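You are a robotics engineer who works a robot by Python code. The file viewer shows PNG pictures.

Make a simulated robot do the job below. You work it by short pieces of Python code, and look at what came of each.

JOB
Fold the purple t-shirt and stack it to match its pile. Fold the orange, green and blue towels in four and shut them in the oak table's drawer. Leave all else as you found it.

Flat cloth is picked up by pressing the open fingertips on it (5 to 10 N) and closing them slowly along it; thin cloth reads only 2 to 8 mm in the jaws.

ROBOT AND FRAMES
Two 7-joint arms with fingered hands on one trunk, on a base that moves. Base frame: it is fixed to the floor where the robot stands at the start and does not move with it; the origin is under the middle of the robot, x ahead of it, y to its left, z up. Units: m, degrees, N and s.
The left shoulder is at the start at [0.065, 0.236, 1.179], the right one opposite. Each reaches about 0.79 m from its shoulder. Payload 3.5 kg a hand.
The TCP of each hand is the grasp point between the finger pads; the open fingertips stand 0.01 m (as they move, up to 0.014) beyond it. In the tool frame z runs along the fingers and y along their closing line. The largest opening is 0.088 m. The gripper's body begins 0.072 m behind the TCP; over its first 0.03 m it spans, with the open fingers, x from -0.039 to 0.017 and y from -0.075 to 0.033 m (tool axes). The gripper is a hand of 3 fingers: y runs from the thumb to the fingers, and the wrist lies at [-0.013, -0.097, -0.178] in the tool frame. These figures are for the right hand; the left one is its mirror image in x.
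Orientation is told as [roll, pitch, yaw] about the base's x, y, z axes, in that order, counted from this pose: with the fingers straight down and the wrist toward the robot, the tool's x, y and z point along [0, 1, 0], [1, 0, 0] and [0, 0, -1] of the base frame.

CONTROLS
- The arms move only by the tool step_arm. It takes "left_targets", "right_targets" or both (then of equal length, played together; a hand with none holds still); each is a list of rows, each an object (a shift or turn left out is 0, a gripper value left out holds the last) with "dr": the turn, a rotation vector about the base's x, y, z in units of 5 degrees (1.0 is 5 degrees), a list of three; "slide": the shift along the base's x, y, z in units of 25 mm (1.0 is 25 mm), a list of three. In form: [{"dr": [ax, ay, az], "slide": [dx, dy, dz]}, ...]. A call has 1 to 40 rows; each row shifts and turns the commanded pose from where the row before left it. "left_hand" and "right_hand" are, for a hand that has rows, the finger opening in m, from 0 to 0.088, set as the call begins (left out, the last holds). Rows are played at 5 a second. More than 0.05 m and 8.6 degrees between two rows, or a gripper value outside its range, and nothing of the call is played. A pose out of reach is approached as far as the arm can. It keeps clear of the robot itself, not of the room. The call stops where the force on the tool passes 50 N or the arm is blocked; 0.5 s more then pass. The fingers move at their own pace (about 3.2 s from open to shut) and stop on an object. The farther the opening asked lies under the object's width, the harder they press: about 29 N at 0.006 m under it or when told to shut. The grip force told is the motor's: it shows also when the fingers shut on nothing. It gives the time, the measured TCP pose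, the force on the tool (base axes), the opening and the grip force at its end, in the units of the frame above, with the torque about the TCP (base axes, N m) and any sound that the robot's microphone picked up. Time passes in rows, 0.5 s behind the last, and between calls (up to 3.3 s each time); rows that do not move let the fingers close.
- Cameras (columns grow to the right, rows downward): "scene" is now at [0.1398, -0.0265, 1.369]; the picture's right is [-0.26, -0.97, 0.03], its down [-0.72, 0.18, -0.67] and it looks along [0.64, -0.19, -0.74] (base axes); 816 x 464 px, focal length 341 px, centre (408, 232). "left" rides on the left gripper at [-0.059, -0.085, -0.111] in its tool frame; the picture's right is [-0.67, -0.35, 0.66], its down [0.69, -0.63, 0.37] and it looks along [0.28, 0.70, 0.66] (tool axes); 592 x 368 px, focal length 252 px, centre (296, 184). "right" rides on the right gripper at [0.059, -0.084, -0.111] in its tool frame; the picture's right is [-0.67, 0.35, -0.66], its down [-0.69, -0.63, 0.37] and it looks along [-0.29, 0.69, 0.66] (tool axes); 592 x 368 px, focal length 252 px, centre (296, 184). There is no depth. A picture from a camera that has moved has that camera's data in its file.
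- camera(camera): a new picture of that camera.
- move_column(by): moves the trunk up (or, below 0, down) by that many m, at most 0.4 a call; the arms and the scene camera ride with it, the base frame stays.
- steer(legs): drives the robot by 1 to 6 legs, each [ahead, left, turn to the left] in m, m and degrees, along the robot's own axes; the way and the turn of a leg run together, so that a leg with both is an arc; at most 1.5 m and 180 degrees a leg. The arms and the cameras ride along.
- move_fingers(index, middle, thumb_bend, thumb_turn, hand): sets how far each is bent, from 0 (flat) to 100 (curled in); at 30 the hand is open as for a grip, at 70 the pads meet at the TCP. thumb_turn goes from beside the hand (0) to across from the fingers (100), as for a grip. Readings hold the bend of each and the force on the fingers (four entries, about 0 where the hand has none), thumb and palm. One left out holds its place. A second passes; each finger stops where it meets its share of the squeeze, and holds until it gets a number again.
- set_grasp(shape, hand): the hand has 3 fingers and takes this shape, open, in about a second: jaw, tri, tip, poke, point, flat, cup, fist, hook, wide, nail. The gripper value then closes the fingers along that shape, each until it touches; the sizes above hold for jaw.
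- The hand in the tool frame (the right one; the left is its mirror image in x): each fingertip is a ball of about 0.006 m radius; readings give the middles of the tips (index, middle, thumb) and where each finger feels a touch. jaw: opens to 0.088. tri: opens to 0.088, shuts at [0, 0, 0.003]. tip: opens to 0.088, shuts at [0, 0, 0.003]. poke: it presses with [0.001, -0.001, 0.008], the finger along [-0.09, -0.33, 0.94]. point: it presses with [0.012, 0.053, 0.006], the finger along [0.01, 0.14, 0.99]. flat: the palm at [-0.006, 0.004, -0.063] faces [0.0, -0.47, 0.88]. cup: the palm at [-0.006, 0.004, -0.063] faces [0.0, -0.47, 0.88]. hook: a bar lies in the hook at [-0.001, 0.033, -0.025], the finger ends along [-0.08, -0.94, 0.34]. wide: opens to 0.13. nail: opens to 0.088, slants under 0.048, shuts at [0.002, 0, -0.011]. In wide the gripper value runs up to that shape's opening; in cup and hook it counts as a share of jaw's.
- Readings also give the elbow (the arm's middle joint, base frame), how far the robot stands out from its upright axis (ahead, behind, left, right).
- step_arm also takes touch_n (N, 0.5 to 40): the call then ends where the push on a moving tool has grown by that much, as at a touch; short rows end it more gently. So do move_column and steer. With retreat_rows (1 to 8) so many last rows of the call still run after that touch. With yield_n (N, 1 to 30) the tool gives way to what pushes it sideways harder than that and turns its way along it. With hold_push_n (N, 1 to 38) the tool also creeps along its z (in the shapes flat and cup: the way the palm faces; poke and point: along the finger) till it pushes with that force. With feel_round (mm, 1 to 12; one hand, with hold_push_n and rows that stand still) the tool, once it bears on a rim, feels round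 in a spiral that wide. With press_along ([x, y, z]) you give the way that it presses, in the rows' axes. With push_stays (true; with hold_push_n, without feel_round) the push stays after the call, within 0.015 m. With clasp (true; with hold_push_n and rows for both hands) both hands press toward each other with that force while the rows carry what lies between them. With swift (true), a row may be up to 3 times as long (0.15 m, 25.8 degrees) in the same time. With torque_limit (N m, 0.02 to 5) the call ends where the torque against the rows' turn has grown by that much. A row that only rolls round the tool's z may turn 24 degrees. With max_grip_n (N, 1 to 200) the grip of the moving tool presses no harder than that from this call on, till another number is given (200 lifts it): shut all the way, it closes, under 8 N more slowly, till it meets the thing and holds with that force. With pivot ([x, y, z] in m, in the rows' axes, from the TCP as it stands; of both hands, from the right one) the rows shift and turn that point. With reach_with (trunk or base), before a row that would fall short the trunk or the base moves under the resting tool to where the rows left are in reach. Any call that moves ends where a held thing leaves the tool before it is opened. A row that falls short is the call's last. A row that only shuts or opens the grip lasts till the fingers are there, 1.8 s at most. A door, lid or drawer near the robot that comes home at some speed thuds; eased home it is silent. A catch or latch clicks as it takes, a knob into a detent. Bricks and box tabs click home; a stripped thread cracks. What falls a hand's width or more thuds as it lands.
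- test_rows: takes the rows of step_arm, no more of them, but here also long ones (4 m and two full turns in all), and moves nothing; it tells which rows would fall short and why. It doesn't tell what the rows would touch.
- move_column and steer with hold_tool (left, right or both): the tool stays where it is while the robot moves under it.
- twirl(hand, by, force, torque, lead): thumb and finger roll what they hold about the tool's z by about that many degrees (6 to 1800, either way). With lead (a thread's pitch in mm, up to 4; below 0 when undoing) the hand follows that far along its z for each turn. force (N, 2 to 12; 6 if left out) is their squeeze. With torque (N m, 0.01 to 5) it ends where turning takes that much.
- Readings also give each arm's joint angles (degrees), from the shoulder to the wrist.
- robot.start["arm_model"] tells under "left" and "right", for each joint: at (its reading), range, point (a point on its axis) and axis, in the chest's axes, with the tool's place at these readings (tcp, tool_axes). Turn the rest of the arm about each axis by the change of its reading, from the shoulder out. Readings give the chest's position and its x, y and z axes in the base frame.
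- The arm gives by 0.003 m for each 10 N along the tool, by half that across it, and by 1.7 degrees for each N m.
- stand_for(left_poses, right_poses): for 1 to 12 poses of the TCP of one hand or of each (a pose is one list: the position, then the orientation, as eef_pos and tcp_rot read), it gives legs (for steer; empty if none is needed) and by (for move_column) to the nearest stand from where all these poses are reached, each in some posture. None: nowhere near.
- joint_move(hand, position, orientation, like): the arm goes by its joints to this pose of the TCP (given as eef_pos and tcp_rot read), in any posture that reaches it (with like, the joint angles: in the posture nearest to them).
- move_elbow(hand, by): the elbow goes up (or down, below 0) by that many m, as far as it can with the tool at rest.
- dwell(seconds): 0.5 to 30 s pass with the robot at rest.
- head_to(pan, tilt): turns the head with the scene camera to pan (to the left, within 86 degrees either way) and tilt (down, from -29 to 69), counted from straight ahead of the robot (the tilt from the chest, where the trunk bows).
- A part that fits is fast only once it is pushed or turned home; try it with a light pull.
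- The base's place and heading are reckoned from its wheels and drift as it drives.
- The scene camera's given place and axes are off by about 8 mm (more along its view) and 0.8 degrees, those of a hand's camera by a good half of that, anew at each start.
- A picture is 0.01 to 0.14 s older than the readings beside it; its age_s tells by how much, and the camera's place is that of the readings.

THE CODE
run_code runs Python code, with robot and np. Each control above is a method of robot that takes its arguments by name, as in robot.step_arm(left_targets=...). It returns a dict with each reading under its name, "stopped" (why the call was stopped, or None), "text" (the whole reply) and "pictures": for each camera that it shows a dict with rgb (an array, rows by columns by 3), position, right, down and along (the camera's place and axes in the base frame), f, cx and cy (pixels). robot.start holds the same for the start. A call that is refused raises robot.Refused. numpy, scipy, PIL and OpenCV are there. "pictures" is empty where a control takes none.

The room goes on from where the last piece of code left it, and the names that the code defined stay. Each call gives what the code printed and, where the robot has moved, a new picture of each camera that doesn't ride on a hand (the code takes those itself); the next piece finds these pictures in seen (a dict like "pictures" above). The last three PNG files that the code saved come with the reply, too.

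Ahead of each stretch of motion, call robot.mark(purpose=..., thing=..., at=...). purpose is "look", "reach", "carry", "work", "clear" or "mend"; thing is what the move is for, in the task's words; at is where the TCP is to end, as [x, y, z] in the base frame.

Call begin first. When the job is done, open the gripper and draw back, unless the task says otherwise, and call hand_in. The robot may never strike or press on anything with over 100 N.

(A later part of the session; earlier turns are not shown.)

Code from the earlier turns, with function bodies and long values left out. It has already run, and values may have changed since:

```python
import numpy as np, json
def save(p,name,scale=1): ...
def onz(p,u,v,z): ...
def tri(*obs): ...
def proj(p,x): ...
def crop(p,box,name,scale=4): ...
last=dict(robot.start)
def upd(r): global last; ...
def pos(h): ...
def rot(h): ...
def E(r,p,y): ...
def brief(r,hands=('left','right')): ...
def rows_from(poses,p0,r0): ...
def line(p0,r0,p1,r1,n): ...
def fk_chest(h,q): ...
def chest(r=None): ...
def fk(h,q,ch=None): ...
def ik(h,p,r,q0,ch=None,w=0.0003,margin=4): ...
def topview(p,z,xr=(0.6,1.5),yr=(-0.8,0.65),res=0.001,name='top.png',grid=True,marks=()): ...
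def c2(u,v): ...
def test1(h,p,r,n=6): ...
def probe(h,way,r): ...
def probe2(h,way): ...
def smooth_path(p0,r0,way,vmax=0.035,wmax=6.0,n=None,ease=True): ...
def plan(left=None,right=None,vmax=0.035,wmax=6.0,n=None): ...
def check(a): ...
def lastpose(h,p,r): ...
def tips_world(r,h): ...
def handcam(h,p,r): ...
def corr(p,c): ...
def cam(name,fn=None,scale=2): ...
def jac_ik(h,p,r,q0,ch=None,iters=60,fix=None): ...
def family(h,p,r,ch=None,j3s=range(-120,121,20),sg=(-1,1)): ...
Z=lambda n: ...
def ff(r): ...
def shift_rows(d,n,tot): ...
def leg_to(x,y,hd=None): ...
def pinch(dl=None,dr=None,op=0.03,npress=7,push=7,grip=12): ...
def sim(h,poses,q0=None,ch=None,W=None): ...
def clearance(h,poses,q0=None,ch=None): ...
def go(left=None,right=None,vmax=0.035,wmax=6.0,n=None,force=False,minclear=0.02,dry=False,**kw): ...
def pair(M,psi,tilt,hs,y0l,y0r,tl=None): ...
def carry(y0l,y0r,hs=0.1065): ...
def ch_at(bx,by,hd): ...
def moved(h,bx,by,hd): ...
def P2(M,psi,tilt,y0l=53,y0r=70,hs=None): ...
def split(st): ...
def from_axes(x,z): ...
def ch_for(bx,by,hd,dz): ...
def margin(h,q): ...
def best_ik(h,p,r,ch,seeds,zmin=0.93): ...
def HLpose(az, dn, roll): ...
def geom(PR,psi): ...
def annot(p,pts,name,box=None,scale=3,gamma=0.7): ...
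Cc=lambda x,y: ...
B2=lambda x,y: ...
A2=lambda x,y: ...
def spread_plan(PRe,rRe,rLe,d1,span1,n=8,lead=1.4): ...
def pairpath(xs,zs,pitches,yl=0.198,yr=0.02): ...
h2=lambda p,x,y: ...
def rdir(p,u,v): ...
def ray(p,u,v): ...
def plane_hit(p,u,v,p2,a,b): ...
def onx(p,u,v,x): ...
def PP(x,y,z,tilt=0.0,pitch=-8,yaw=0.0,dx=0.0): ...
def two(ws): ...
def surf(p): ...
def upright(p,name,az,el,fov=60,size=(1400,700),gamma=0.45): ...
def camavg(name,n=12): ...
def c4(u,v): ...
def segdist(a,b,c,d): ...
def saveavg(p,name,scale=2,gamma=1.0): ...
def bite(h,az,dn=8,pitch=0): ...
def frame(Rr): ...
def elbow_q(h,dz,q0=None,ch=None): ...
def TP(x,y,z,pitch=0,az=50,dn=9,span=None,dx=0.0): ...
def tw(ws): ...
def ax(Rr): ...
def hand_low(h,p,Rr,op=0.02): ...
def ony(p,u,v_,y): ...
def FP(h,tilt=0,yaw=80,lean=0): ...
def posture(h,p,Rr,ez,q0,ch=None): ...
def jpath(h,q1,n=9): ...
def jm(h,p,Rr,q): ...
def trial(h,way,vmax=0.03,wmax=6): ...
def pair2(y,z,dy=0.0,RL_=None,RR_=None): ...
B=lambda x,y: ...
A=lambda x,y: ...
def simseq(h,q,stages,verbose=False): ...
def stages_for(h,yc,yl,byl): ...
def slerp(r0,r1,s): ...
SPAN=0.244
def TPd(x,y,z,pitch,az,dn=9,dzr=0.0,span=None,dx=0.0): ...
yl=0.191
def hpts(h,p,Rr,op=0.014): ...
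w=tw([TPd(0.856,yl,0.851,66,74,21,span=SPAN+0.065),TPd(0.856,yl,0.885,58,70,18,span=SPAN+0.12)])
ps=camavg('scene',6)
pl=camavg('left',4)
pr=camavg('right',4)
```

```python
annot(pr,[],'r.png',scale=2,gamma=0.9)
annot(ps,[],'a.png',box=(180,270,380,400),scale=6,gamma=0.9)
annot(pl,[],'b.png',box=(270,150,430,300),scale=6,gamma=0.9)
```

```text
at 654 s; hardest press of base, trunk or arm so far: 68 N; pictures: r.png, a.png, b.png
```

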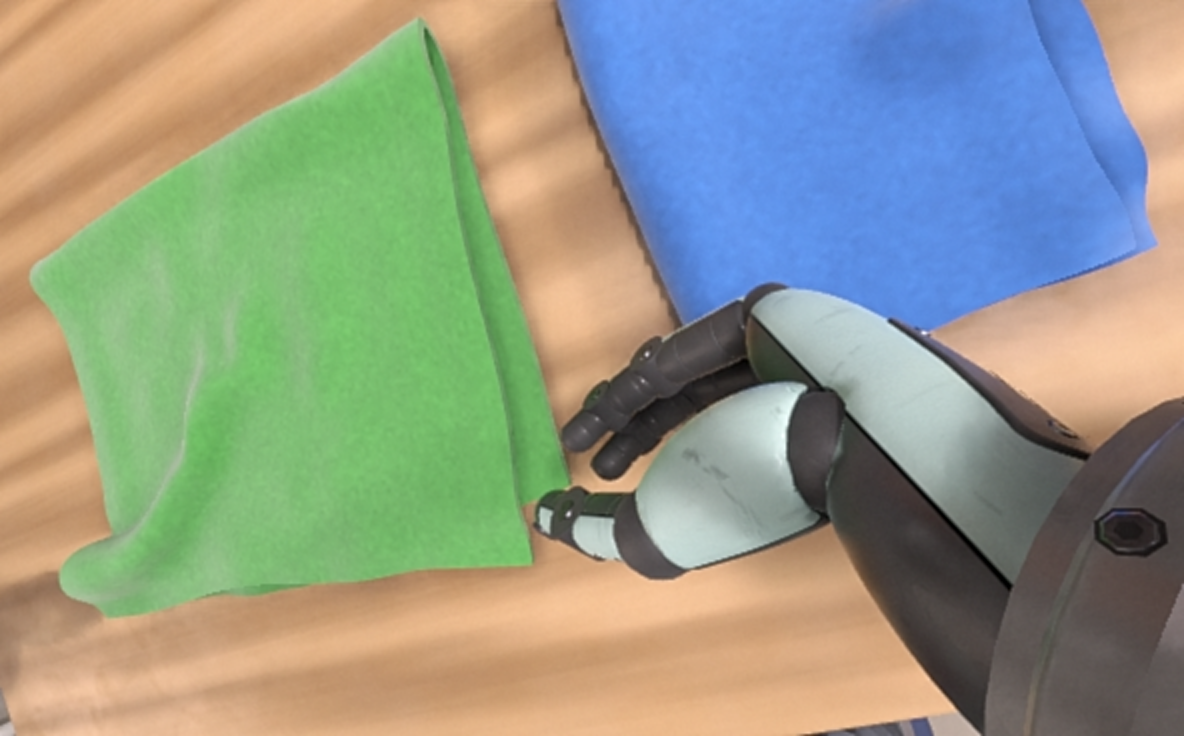

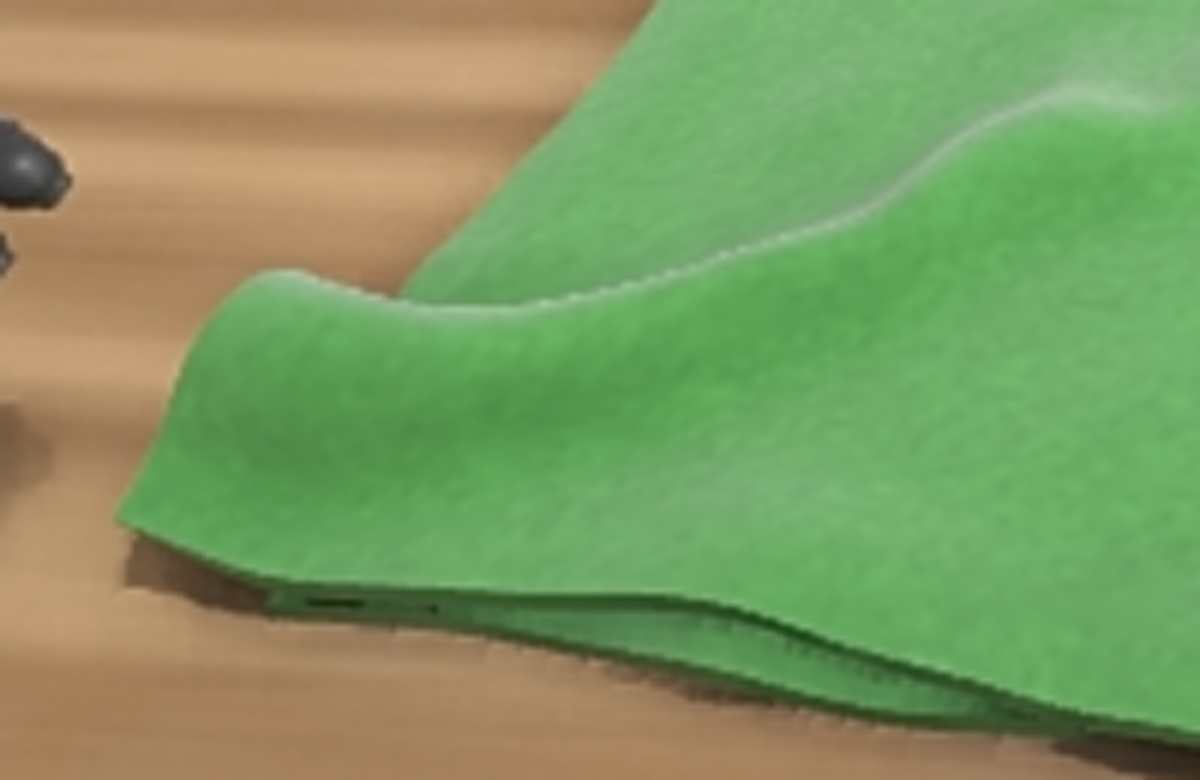

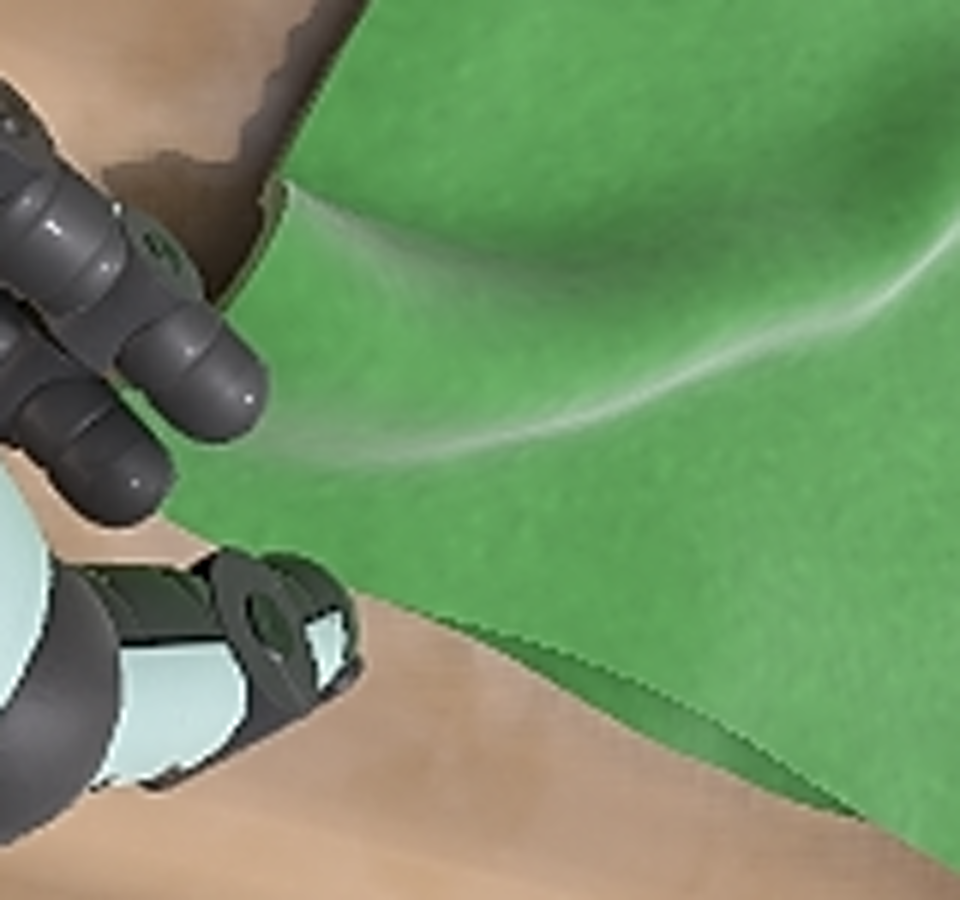

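```python
A=lambda x,y:(ps,180+x/6,270+y/6);B=lambda x,y:(pl,270+x/6,150+y/6)
print('TL corner',tri(A(120,518),h2(pr,108,617)))
print('crest',tri(A(275,272),h2(pr,60,580)),tri(A(275,272),B(240,280)),tri(A(275,272),B(285,185)))
print('TR corner',tri(h2(ps,974,850),h2(pr,531,565),h2(pl,977,655)))
print('BR corner',tri(h2(ps,1043,787),h2(pr,569,483),h2(pl,1033,617)))
print('BL corner',onz(*A(270,600),0.805))
print('fold R',tri(h2(ps,1014,483),h2(pr,420,19)),'fold L',tri(h2(ps,613,479),h2(pr,32,272),h2(pl,796,10)))
```

```text
TL corner (array([0.8474, 0.3688, 0.8143]), [0.0003, 0.0003])
crest (array([0.88  , 0.3499, 0.8401]), [0.0006, 0.0006]) (array([0.8818, 0.3581, 0.8339]), [0.0046, 0.0046]) (array([0.8911, 0.3594, 0.8305]), [0.0014, 0.0014])
TR corner (array([0.808 , 0.0807, 0.8037]), [0.0005, 0.0007, 0.0007])
BR corner (array([0.8399, 0.0476, 0.8038]), [0.0009, 0.0002, 0.0009])
BL corner [0.83987811 0.33909864 0.805     ]
fold R (array([1.0655, 0.035 , 0.8165]), [0.0012, 0.0012]) fold L (array([1.0693, 0.3398, 0.8144]), [0.0005, 0.0011, 0.0012])
at 654 s; hardest press of base, trunk or arm so far: 68 N; pictures: none, as the robot has not moved
```

```python
RLm=FP('left',4,14);RRm=FP('right',4,81)
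pL=np.array([0.882,0.345,0.822]);pR=np.array([0.817,0.108,0.812])
def relay_way(h):
    if h=='left': P=[(0.905,0.338,0.875),(1.0,0.328,0.96),(1.12,0.322,0.987),(1.075,0.322,0.955),(1.005,0.322,0.905),(0.93,0.322,0.855),(0.897,0.322,0.83)];T=[4,18,30,24,16,8,4];return [(np.array(p),FP('left',t,14)) for p,t in zip(P,T)]
    P=[(0.85,0.103,0.885),(0.965,0.095,0.995),(1.11,0.092,1.03),(1.045,0.092,0.99),(0.965,0.092,0.93),(0.89,0.092,0.865),(0.853,0.092,0.826)];T=[4,18,30,24,16,8,4];return [(np.array(p),FP('right',t,84)) for p,t in zip(P,T)]
for h,p,Rr in (('left',pL,RLm),('right',pR,RRm)):
    way=[(p+[0,0,0.07],slerp(rot(h),Rr,0.8)),(p+[0,0,0.03],Rr),(p,Rr)]
    print(h,trial(h,way),'|',(Rr*rot(h).inv()).magnitude()*57.3)
    for x in simseq(h,np.array(last[h+'_joint angles']),[(None,pos(h),rot(h),way),(None,p,Rr,relay_way(h)[:3]),(None,*relay_way(h)[2],relay_way(h)[3:])]): print('   ',*x)
```

```text
left every row is in reach | 94.52994072244292
    0.105 12 0.0002 [ 85.  93. -36. 124. 101. -84.  69.] [0.603 0.6   0.936]
    0.069 21 0.0 [111.  57. -36.  70.  74. -75.  37.] [0.743 0.468 0.933]
    0.049 23 0.0002 [ 89.  85. -36. 121. 101. -92.  74.] [0.637 0.584 0.919]
right every row is in reach | 146.4030913550775
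    -0.009 20 0.0003 [ 99.  45. -40. 114. 113. -97.  32.] [ 0.758 -0.24   0.855]
    0.001 11 0.0203 [140.  23. -35.  14. 103. -87. -45.] [ 0.744 -0.077  1.038]
    0.124 0 0.098 [ 133.    9.  -19.    2.  120. -137.   -9.] [ 0.745 -0.02   0.988]
at 654 s; hardest press of base, trunk or arm so far: 68 N; pictures: scene
```

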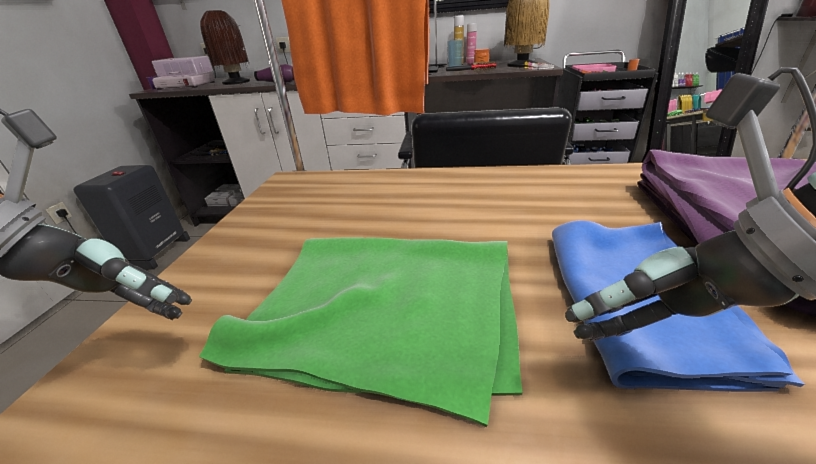

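```python
def relay_way(h):
    if h=='left': P=[(0.905,0.338,0.875),(1.0,0.328,0.945),(1.125,0.322,0.97),(1.075,0.322,0.945),(1.005,0.322,0.90),(0.93,0.322,0.853),(0.897,0.322,0.83)];T=[4,22,38,30,18,8,4];return [(np.array(p),FP('left',t,14)) for p,t in zip(P,T)]
    P=[(0.85,0.103,0.885),(0.965,0.095,0.98),(1.11,0.092,1.005),(1.045,0.092,0.975),(0.965,0.092,0.925),(0.89,0.092,0.865),(0.853,0.092,0.826)];T=[6,28,50,38,24,10,4];return [(np.array(p),FP('right',t,82)) for p,t in zip(P,T)]
hR=pR+[0,0,0.04]
for ez in (0.96,1.0):
    q,e,err=posture('right',hR,RRm,ez,[99,45,-40,114,113,-97,32]);print(q.round(0),e.round(3),err)
    for x in simseq('right',q,[(None,hR,RRm,[(pR,RRm)]),(None,pR,RRm,relay_way('right')[:3]),(None,*relay_way('right')[2],relay_way('right')[3:])]): print('   ',*x)
qRm=q
for pp,el,w in jpath('right',q): print('   ',pp.round(3),el.round(3),w.round(3))
```

```text
[119.  57. -60. 112. 121. -77.  24.] [ 0.746 -0.263  0.96 ] 1.976220447055983e-05
    0.073 30 0.0003 [114.  56. -62. 114. 114. -73.  24.] [ 0.748 -0.267  0.937]
    0.08 31 0.0 [127.  37. -50.  51.  98. -66. -39.] [ 0.769 -0.155  0.982]
    0.068 38 0.0002 [113.  56. -58. 106. 121. -78.  15.] [ 0.748 -0.268  0.932]
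[128.  60. -73. 112. 123. -66.  19.] [ 0.734 -0.267  0.998] 1.976220447055983e-05
    0.115 29 0.0 [124.  60. -75. 115. 116. -62.  19.] [ 0.739 -0.27   0.979]
    0.12 31 0.0 [131.  39. -62.  51. 106. -59. -41.] [ 0.763 -0.163  1.001]
    0.108 38 0.0002 [122.  60. -71. 106. 124. -67.  10.] [ 0.739 -0.273  0.972]
    [0.854 0.011 0.889] [ 0.672 -0.36   0.965] [ 0.811 -0.119  1.038]
    [0.844 0.029 0.887] [ 0.682 -0.35   0.968] [ 0.813 -0.103  1.037]
    [0.834 0.044 0.883] [ 0.692 -0.339  0.971] [ 0.814 -0.088  1.036]
    [0.826 0.056 0.878] [ 0.7   -0.329  0.974] [ 0.814 -0.072  1.035]
    [0.819 0.067 0.873] [ 0.709 -0.317  0.978] [ 0.813 -0.055  1.034]
    [0.815 0.077 0.867] [ 0.716 -0.305  0.982] [ 0.811 -0.039  1.033]
    [0.814 0.087 0.861] [ 0.723 -0.293  0.987] [ 0.809 -0.023  1.032]
    [0.814 0.097 0.856] [ 0.729 -0.28   0.993] [ 0.806 -0.006  1.031]
    [0.817 0.108 0.852] [ 0.734 -0.267  0.998] [0.802 0.01  1.029]
at 654 s; hardest press of base, trunk or arm so far: 68 N; pictures: none, as the robot has not moved
```

```python
robot.mark(purpose='mend',thing='green towel',at=[0.882,0.345,0.822])
wl=[(pL+[-0.008,0.012,0.075],slerp(rot('left'),RLm,0.75)),(pL+[0,0,0.042],RLm)]
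r=go(left=wl,right=[(np.array([0.845,0.035,0.895]),slerp(rot('right'),RRm,0.2))],wmax=7.5,left_hand=0.042,right_hand=0.034)
r=jm('right',hR,RRm,qRm)
ps=camavg('scene',4);pl=camavg('left',4);pr=camavg('right',4)
TL=tips_world(last,'left');TL[:,2]=0.822;TR=tips_world(last,'right');TR[:,2]=0.806
print(TL.round(3),TR.round(3))
annot(ps,list(TL)+list(TR),'a.png',box=(120,180,640,464),scale=3,gamma=0.9);annot(pl,list(TL),'l.png',scale=2,gamma=0.9);annot(pr,list(TR),'r.png',scale=2,gamma=0.9)
```

```text
t=657.2 stopped=None base=[0.2961, 0.0964, -0.0] chest=[0.4153, 0.0926, 0.905]
  left p=[0.8823, 0.3444, 0.8636] r=[1.2, -4.0, -13.8] F=[-0.2, 0.2, -0.4] w=0.0418 gf=0.2 q=[94.2, 94.1, -38.1, 121.9, 108.3, -89.2, 69.2] elb=[0.601, 0.594, 0.955]
  right p=[0.8451, 0.0356, 0.8953] r=[45.1, 36.1, -9.0] F=[1.2, 0.2, -0.9] w=0.0314 gf=0.0 q=[112.3, 73.5, -52.4, 113.8, 129.2, -84.6, 131.6] elb=[0.692, -0.342, 0.957]
t=659.3 stopped=None base=[0.2961, 0.0964, -0.0] chest=[0.4159, 0.0929, 0.904]
  right p=[0.8169, 0.1079, 0.8518] r=[-4.2, -0.6, 81.3] F=[0.4, -0.3, 0.7] w=0.0314 gf=0.0 q=[129.7, 60.1, -73.3, 112.0, 123.8, -66.3, 18.8] elb=[0.73, -0.268, 1.002]
[[0.908 0.334 0.822]
 [0.911 0.348 0.822]
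 [0.855 0.351 0.822]] [[0.816 0.131 0.806]
 [0.83  0.13  0.806]
 [0.813 0.084 0.806]]
at 659 s; hardest press of base, trunk or arm so far: 68 N; pictures: scene, a.png, l.png, r.png
```

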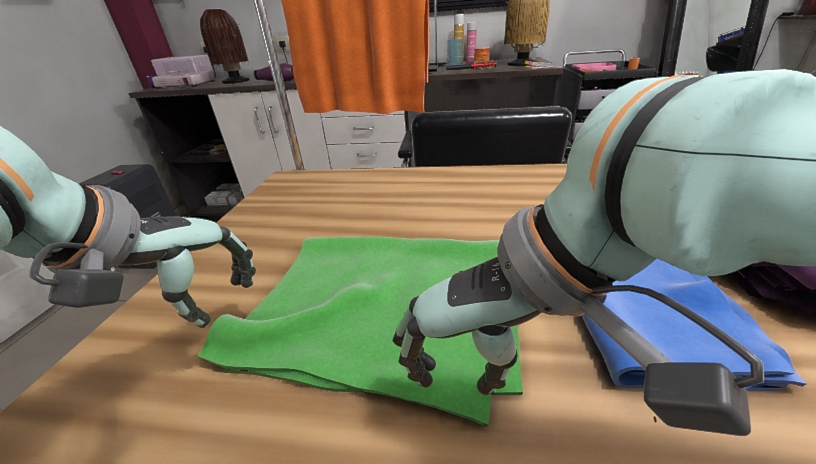

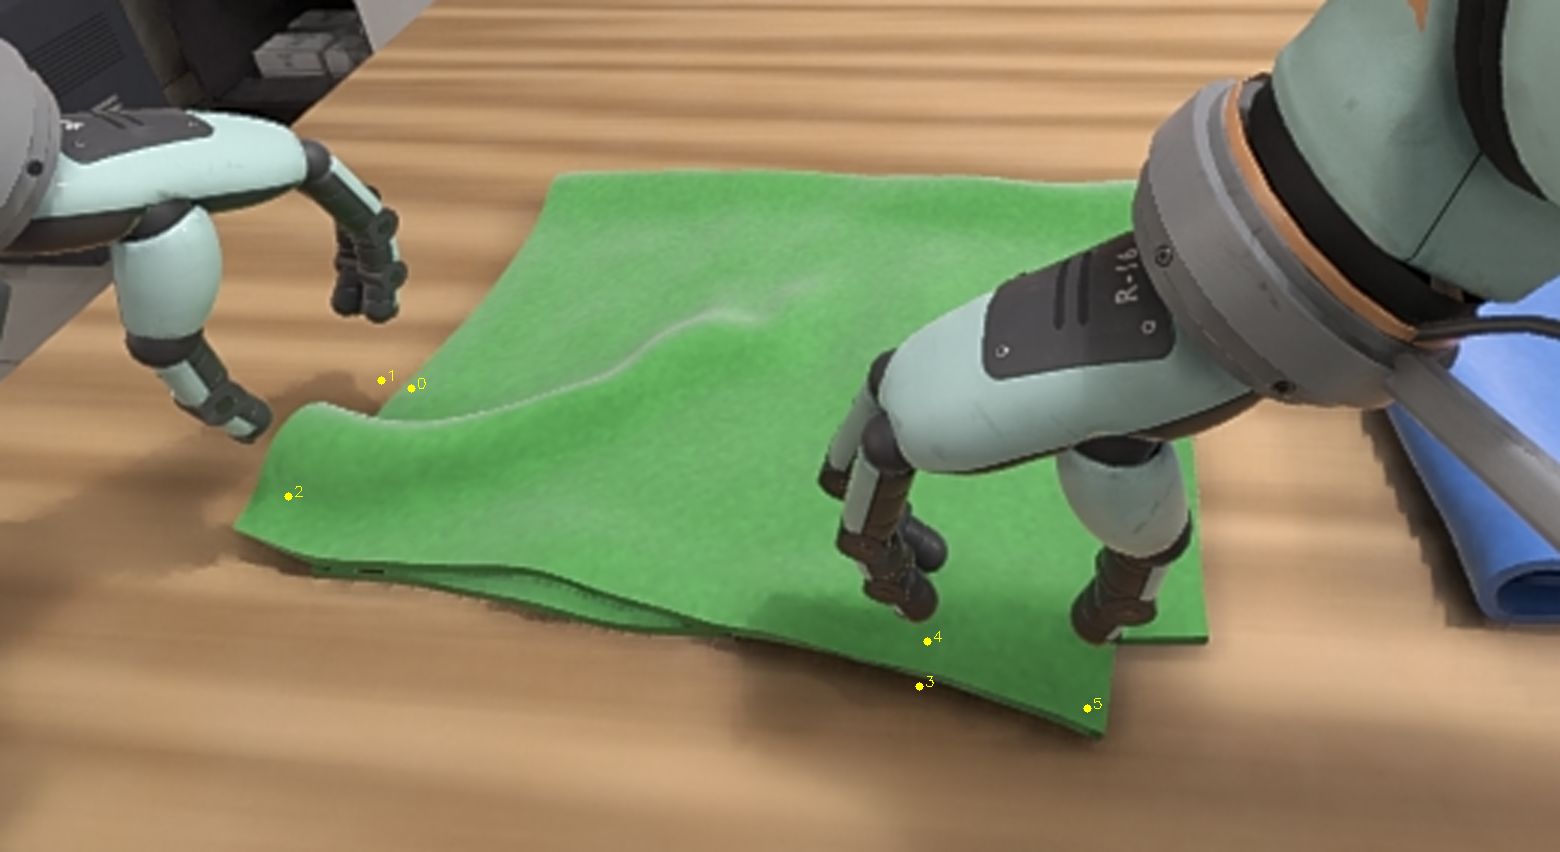

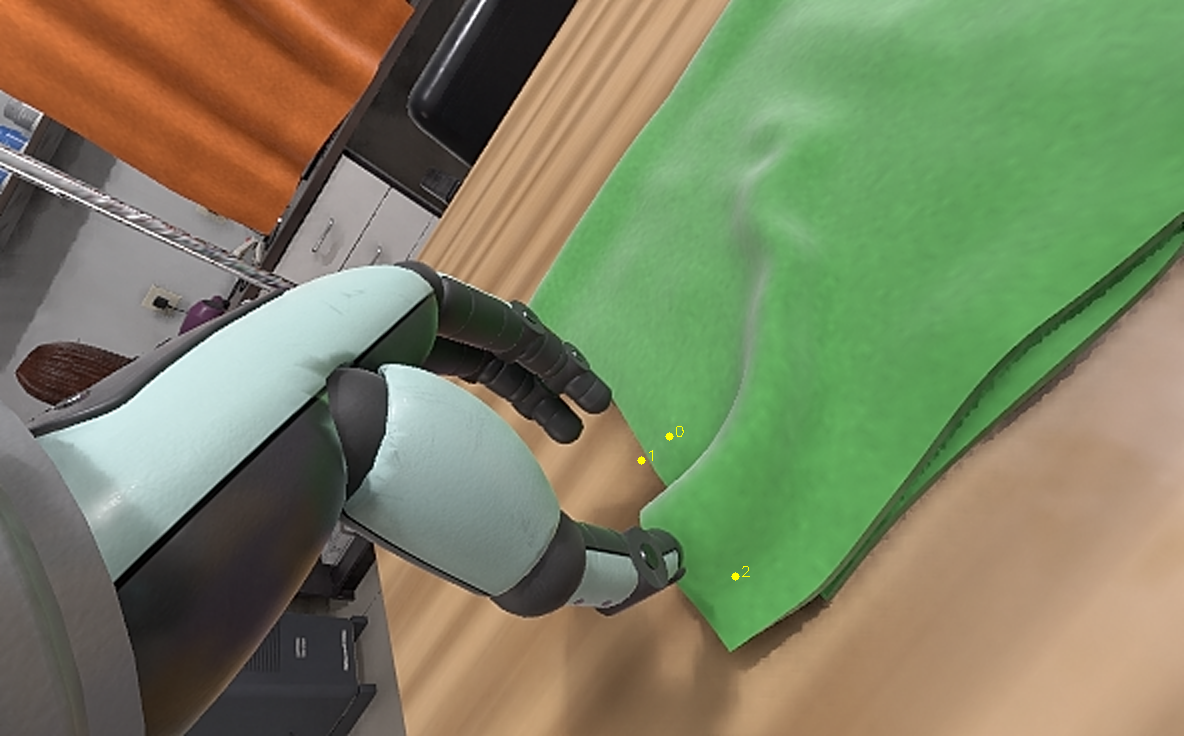

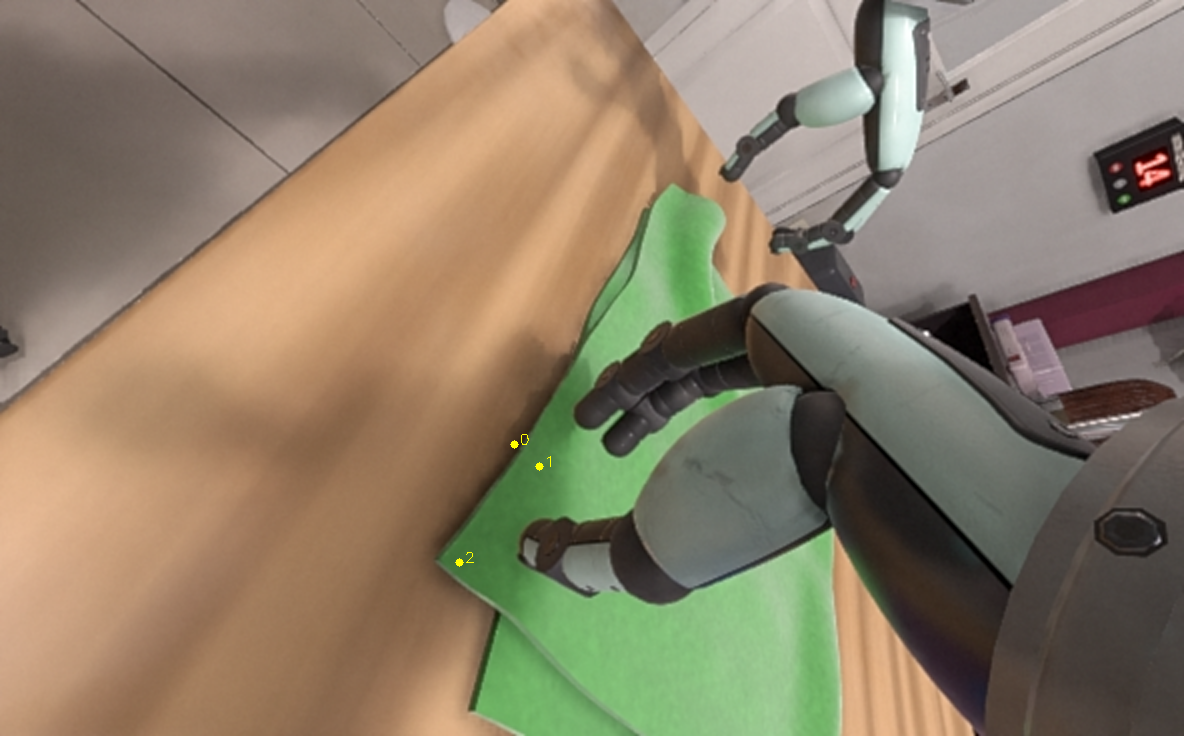

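```python
pL=np.array([0.880,0.342,0.8225]);pR=np.array([0.820,0.108,0.8135])
r=go(left=[(pL,RLm)],right=[(pR+[0,0,0.006],RRm)],vmax=0.012)
r=upd(robot.step_arm(left_targets=Z(9),right_targets=shift_rows(np.array([0,0,-0.006]),4,9),left_hand=0,max_grip_n=14));brief(r);print(r['left_fingertips'])
r=pinch(dr=np.zeros(3),op=0.034,npress=5,push=6,grip=14)
ps=camavg('scene',4);pl=camavg('left',4);pr=camavg('right',4)
annot(ps,[],'a.png',box=(120,180,640,464),scale=3,gamma=0.9);annot(pl,[],'l.png',scale=2,gamma=0.9);annot(pr,[],'r.png',scale=2,gamma=0.9)
```

```text
t=660.8 stopped=None base=[0.2961, 0.0964, -0.0] chest=[0.4158, 0.0929, 0.904]
  left p=[0.8792, 0.3423, 0.8229] r=[1.1, -3.9, -14.2] F=[0.2, -1.4, 1.4] w=0.0418 gf=0.0 q=[87.9, 95.1, -38.6, 125.6, 101.2, -82.3, 69.3] elb=[0.594, 0.599, 0.946]
  right p=[0.8201, 0.1082, 0.8199] r=[-3.6, -0.4, 80.7] F=[1.4, 0.3, 1.5] w=0.0314 gf=0.1 q=[126.1, 59.4, -74.6, 113.3, 118.6, -63.5, 19.3] elb=[0.735, -0.269, 0.985]
t=663.0 stopped=None base=[0.2961, 0.0964, -0.0] chest=[0.4156, 0.0929, 0.9041]
  left p=[0.8793, 0.3423, 0.8234] r=[1.1, -4.0, -14.2] F=[0.7, -1.4, 2.0] w=0.0 gf=7.5 q=[87.9, 95.0, -38.6, 125.5, 101.2, -82.4, 69.3] elb=[0.595, 0.598, 0.946]
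  right p=[0.8205, 0.1078, 0.8148] r=[-3.6, -0.5, 80.7] F=[1.7, 0.8, 2.8] w=0.0314 gf=0.1 q=[125.4, 59.4, -74.7, 113.6, 117.7, -62.9, 19.2] elb=[0.736, -0.27, 0.982]
[[-0.0061, 0.006, 0.0037], [0.0096, 0.0013, 0.0052], [-0.0001, -0.0127, 0.0041]]
t=664.6 stopped=None base=[0.2961, 0.0964, -0.0] chest=[0.4151, 0.0929, 0.9042]
  right p=[0.8204, 0.1083, 0.813] r=[-3.7, -0.7, 80.7] F=[0.9, 1.1, 7.0] w=0.034 gf=0.1 q=[125.0, 59.4, -74.7, 113.7, 117.1, -62.6, 19.2] elb=[0.736, -0.27, 0.981]
t=668.1 stopped=None base=[0.2961, 0.0964, -0.0] chest=[0.4152, 0.0928, 0.9042]
  right p=[0.8206, 0.1086, 0.8126] r=[-3.7, -0.6, 80.6] F=[2.2, 1.2, 6.2] w=0.0 gf=14.2 q=[125.1, 59.2, -74.8, 113.6, 117.1, -62.7, 19.3] elb=[0.736, -0.2689, 0.981]
   tips right [[0.0068, 0.0033, 0.0039], [-0.009, 0.0121, 0.003], [0.0006, -0.0057, 0.003]]
at 668 s; hardest press of base, trunk or arm so far: 68 N; pictures: scene, a.png, l.png, r.png
```

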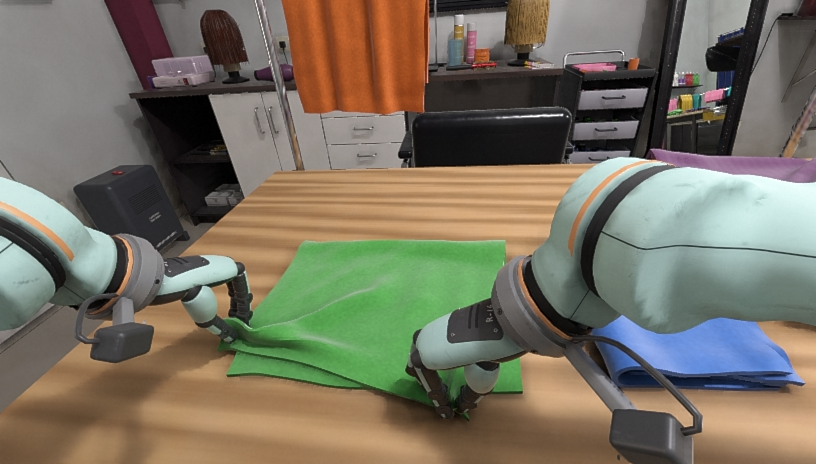

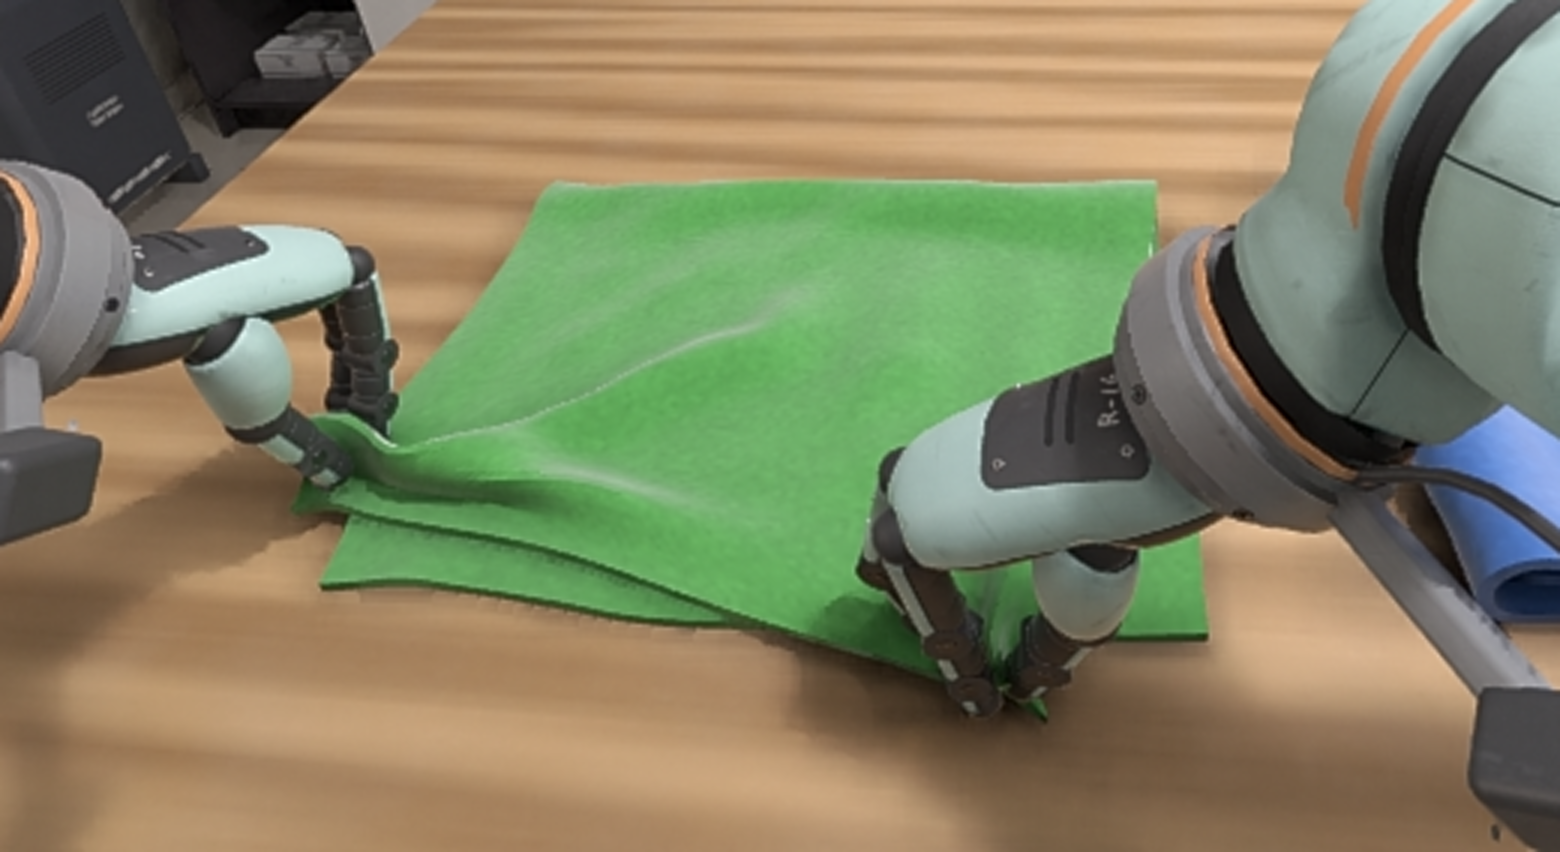

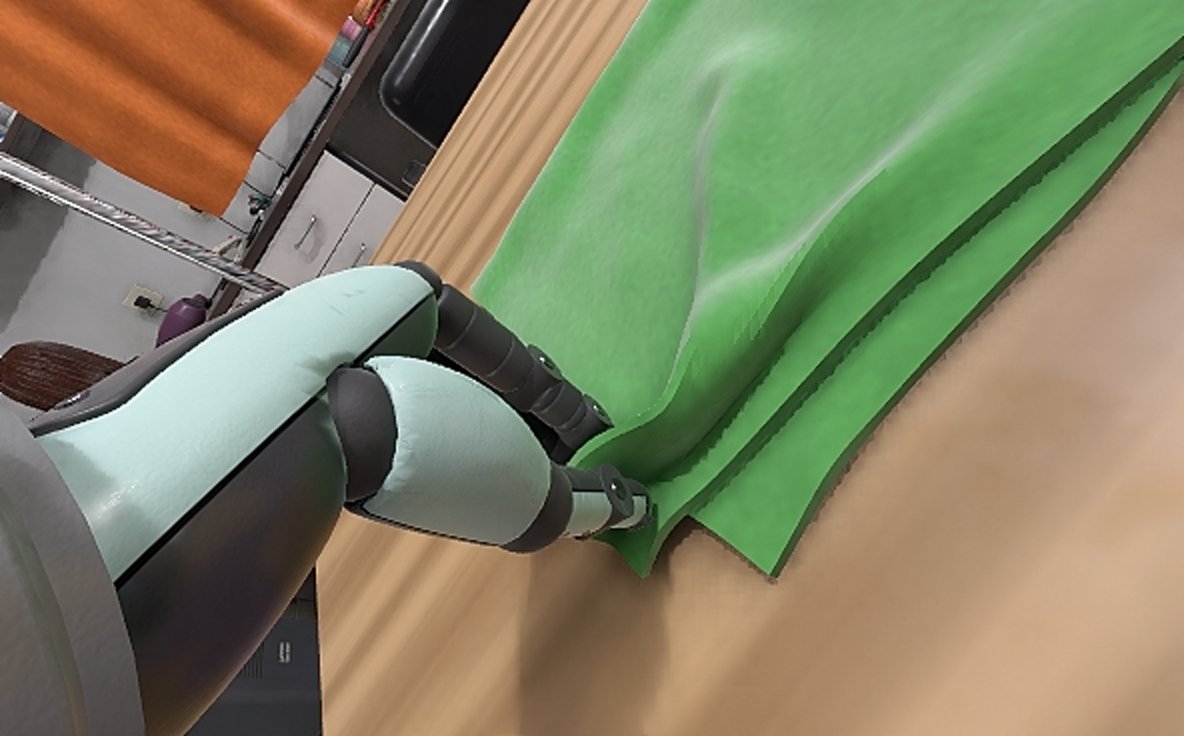

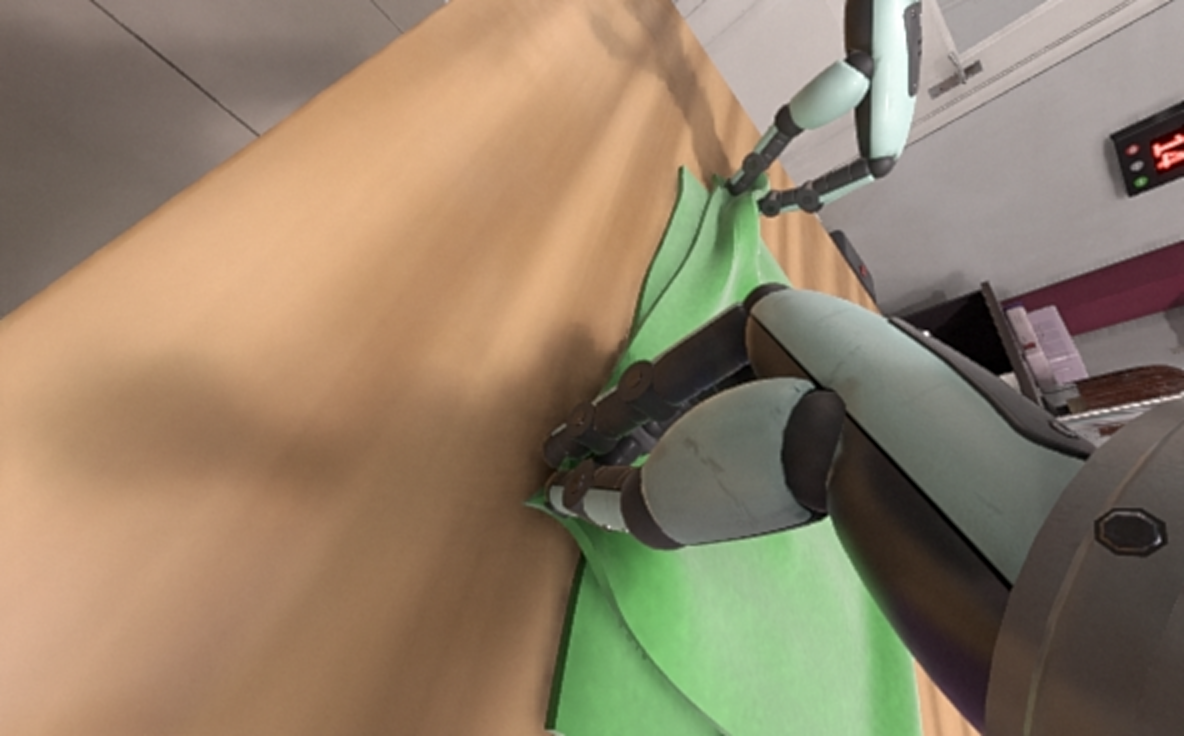

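```python
robot.mark(purpose='mend',thing='green towel',at=[1.125,0.322,0.97])
r=go(left=relay_way('left')[:1],right=relay_way('right')[:1],vmax=0.018)
ps=camavg('scene',3);annot(ps,[],'a.png',box=(120,150,640,434),scale=2,gamma=0.9)
print(last['left_fingertips'],last['right_fingertips'])
```

```text
t=670.0 stopped=None base=[0.2961, 0.0964, -0.0] chest=[0.416, 0.093, 0.904]
  left p=[0.9055, 0.3389, 0.8748] r=[1.0, -3.9, -14.2] F=[-1.0, -2.9, -1.0] w=0.0 gf=13.7 q=[97.9, 88.8, -39.2, 115.9, 109.1, -93.4, 68.1] elb=[0.626, 0.582, 0.948]
  right p=[0.8495, 0.1027, 0.8826] r=[-6.0, -0.6, 82.2] F=[0.8, 3.4, -0.7] w=0.0 gf=14.3 q=[130.5, 58.7, -70.6, 103.3, 129.4, -72.3, 12.5] elb=[0.732, -0.261, 1.006]
[[-0.0019, 0.005, 0.0041], [0.0114, 0.0025, 0.0048], [0.0023, -0.0099, 0.0043]] [[0.0053, 0.0041, 0.0048], [-0.009, 0.0121, 0.003], [-0.0011, -0.0058, 0.0018]]
at 670 s; hardest press of base, trunk or arm so far: 68 N; pictures: scene, a.png
```

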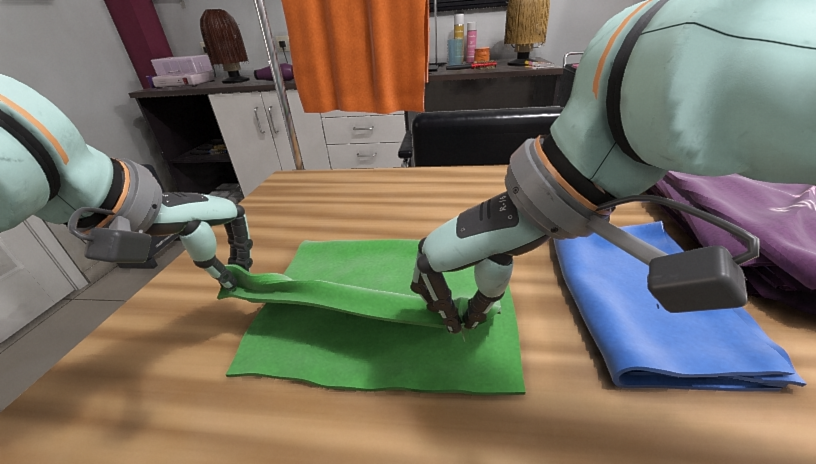

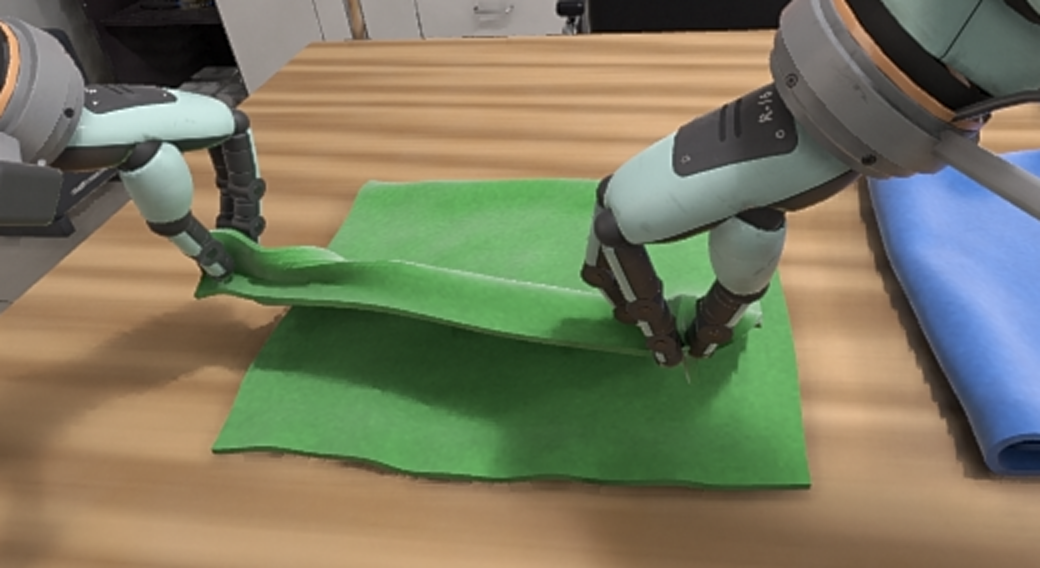

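```python
r=go(left=relay_way('left')[1:3],right=relay_way('right')[1:3],vmax=0.025)
ps=camavg('scene',3);annot(ps,[],'a.png',box=(120,50,680,434),scale=2,gamma=0.9);pl=camavg('left',3);pr=camavg('right',3);saveavg(pl,'l.png');saveavg(pr,'r.png')
```

```text
t=673.6 stopped=None base=[0.2961, 0.0964, -0.0] chest=[0.416, 0.0928, 0.9054]
  left p=[1.1255, 0.3222, 0.9701] r=[10.7, -36.6, -17.4] F=[-1.4, -0.4, 0.7] w=0.0 gf=14.3 q=[104.4, 61.0, -36.4, 78.3, 63.7, -64.5, 40.1] elb=[0.728, 0.489, 0.914]
  right p=[1.1116, 0.0922, 1.0047] r=[-49.5, -6.4, 85.0] F=[1.1, 2.0, 0.5] w=0.0 gf=14.2 q=[131.1, 38.6, -59.2, 50.5, 105.0, -60.8, -40.4] elb=[0.76, -0.163, 1.0]
at 674 s; hardest press of base, trunk or arm so far: 68 N; pictures: scene, a.png, l.png, r.png
```

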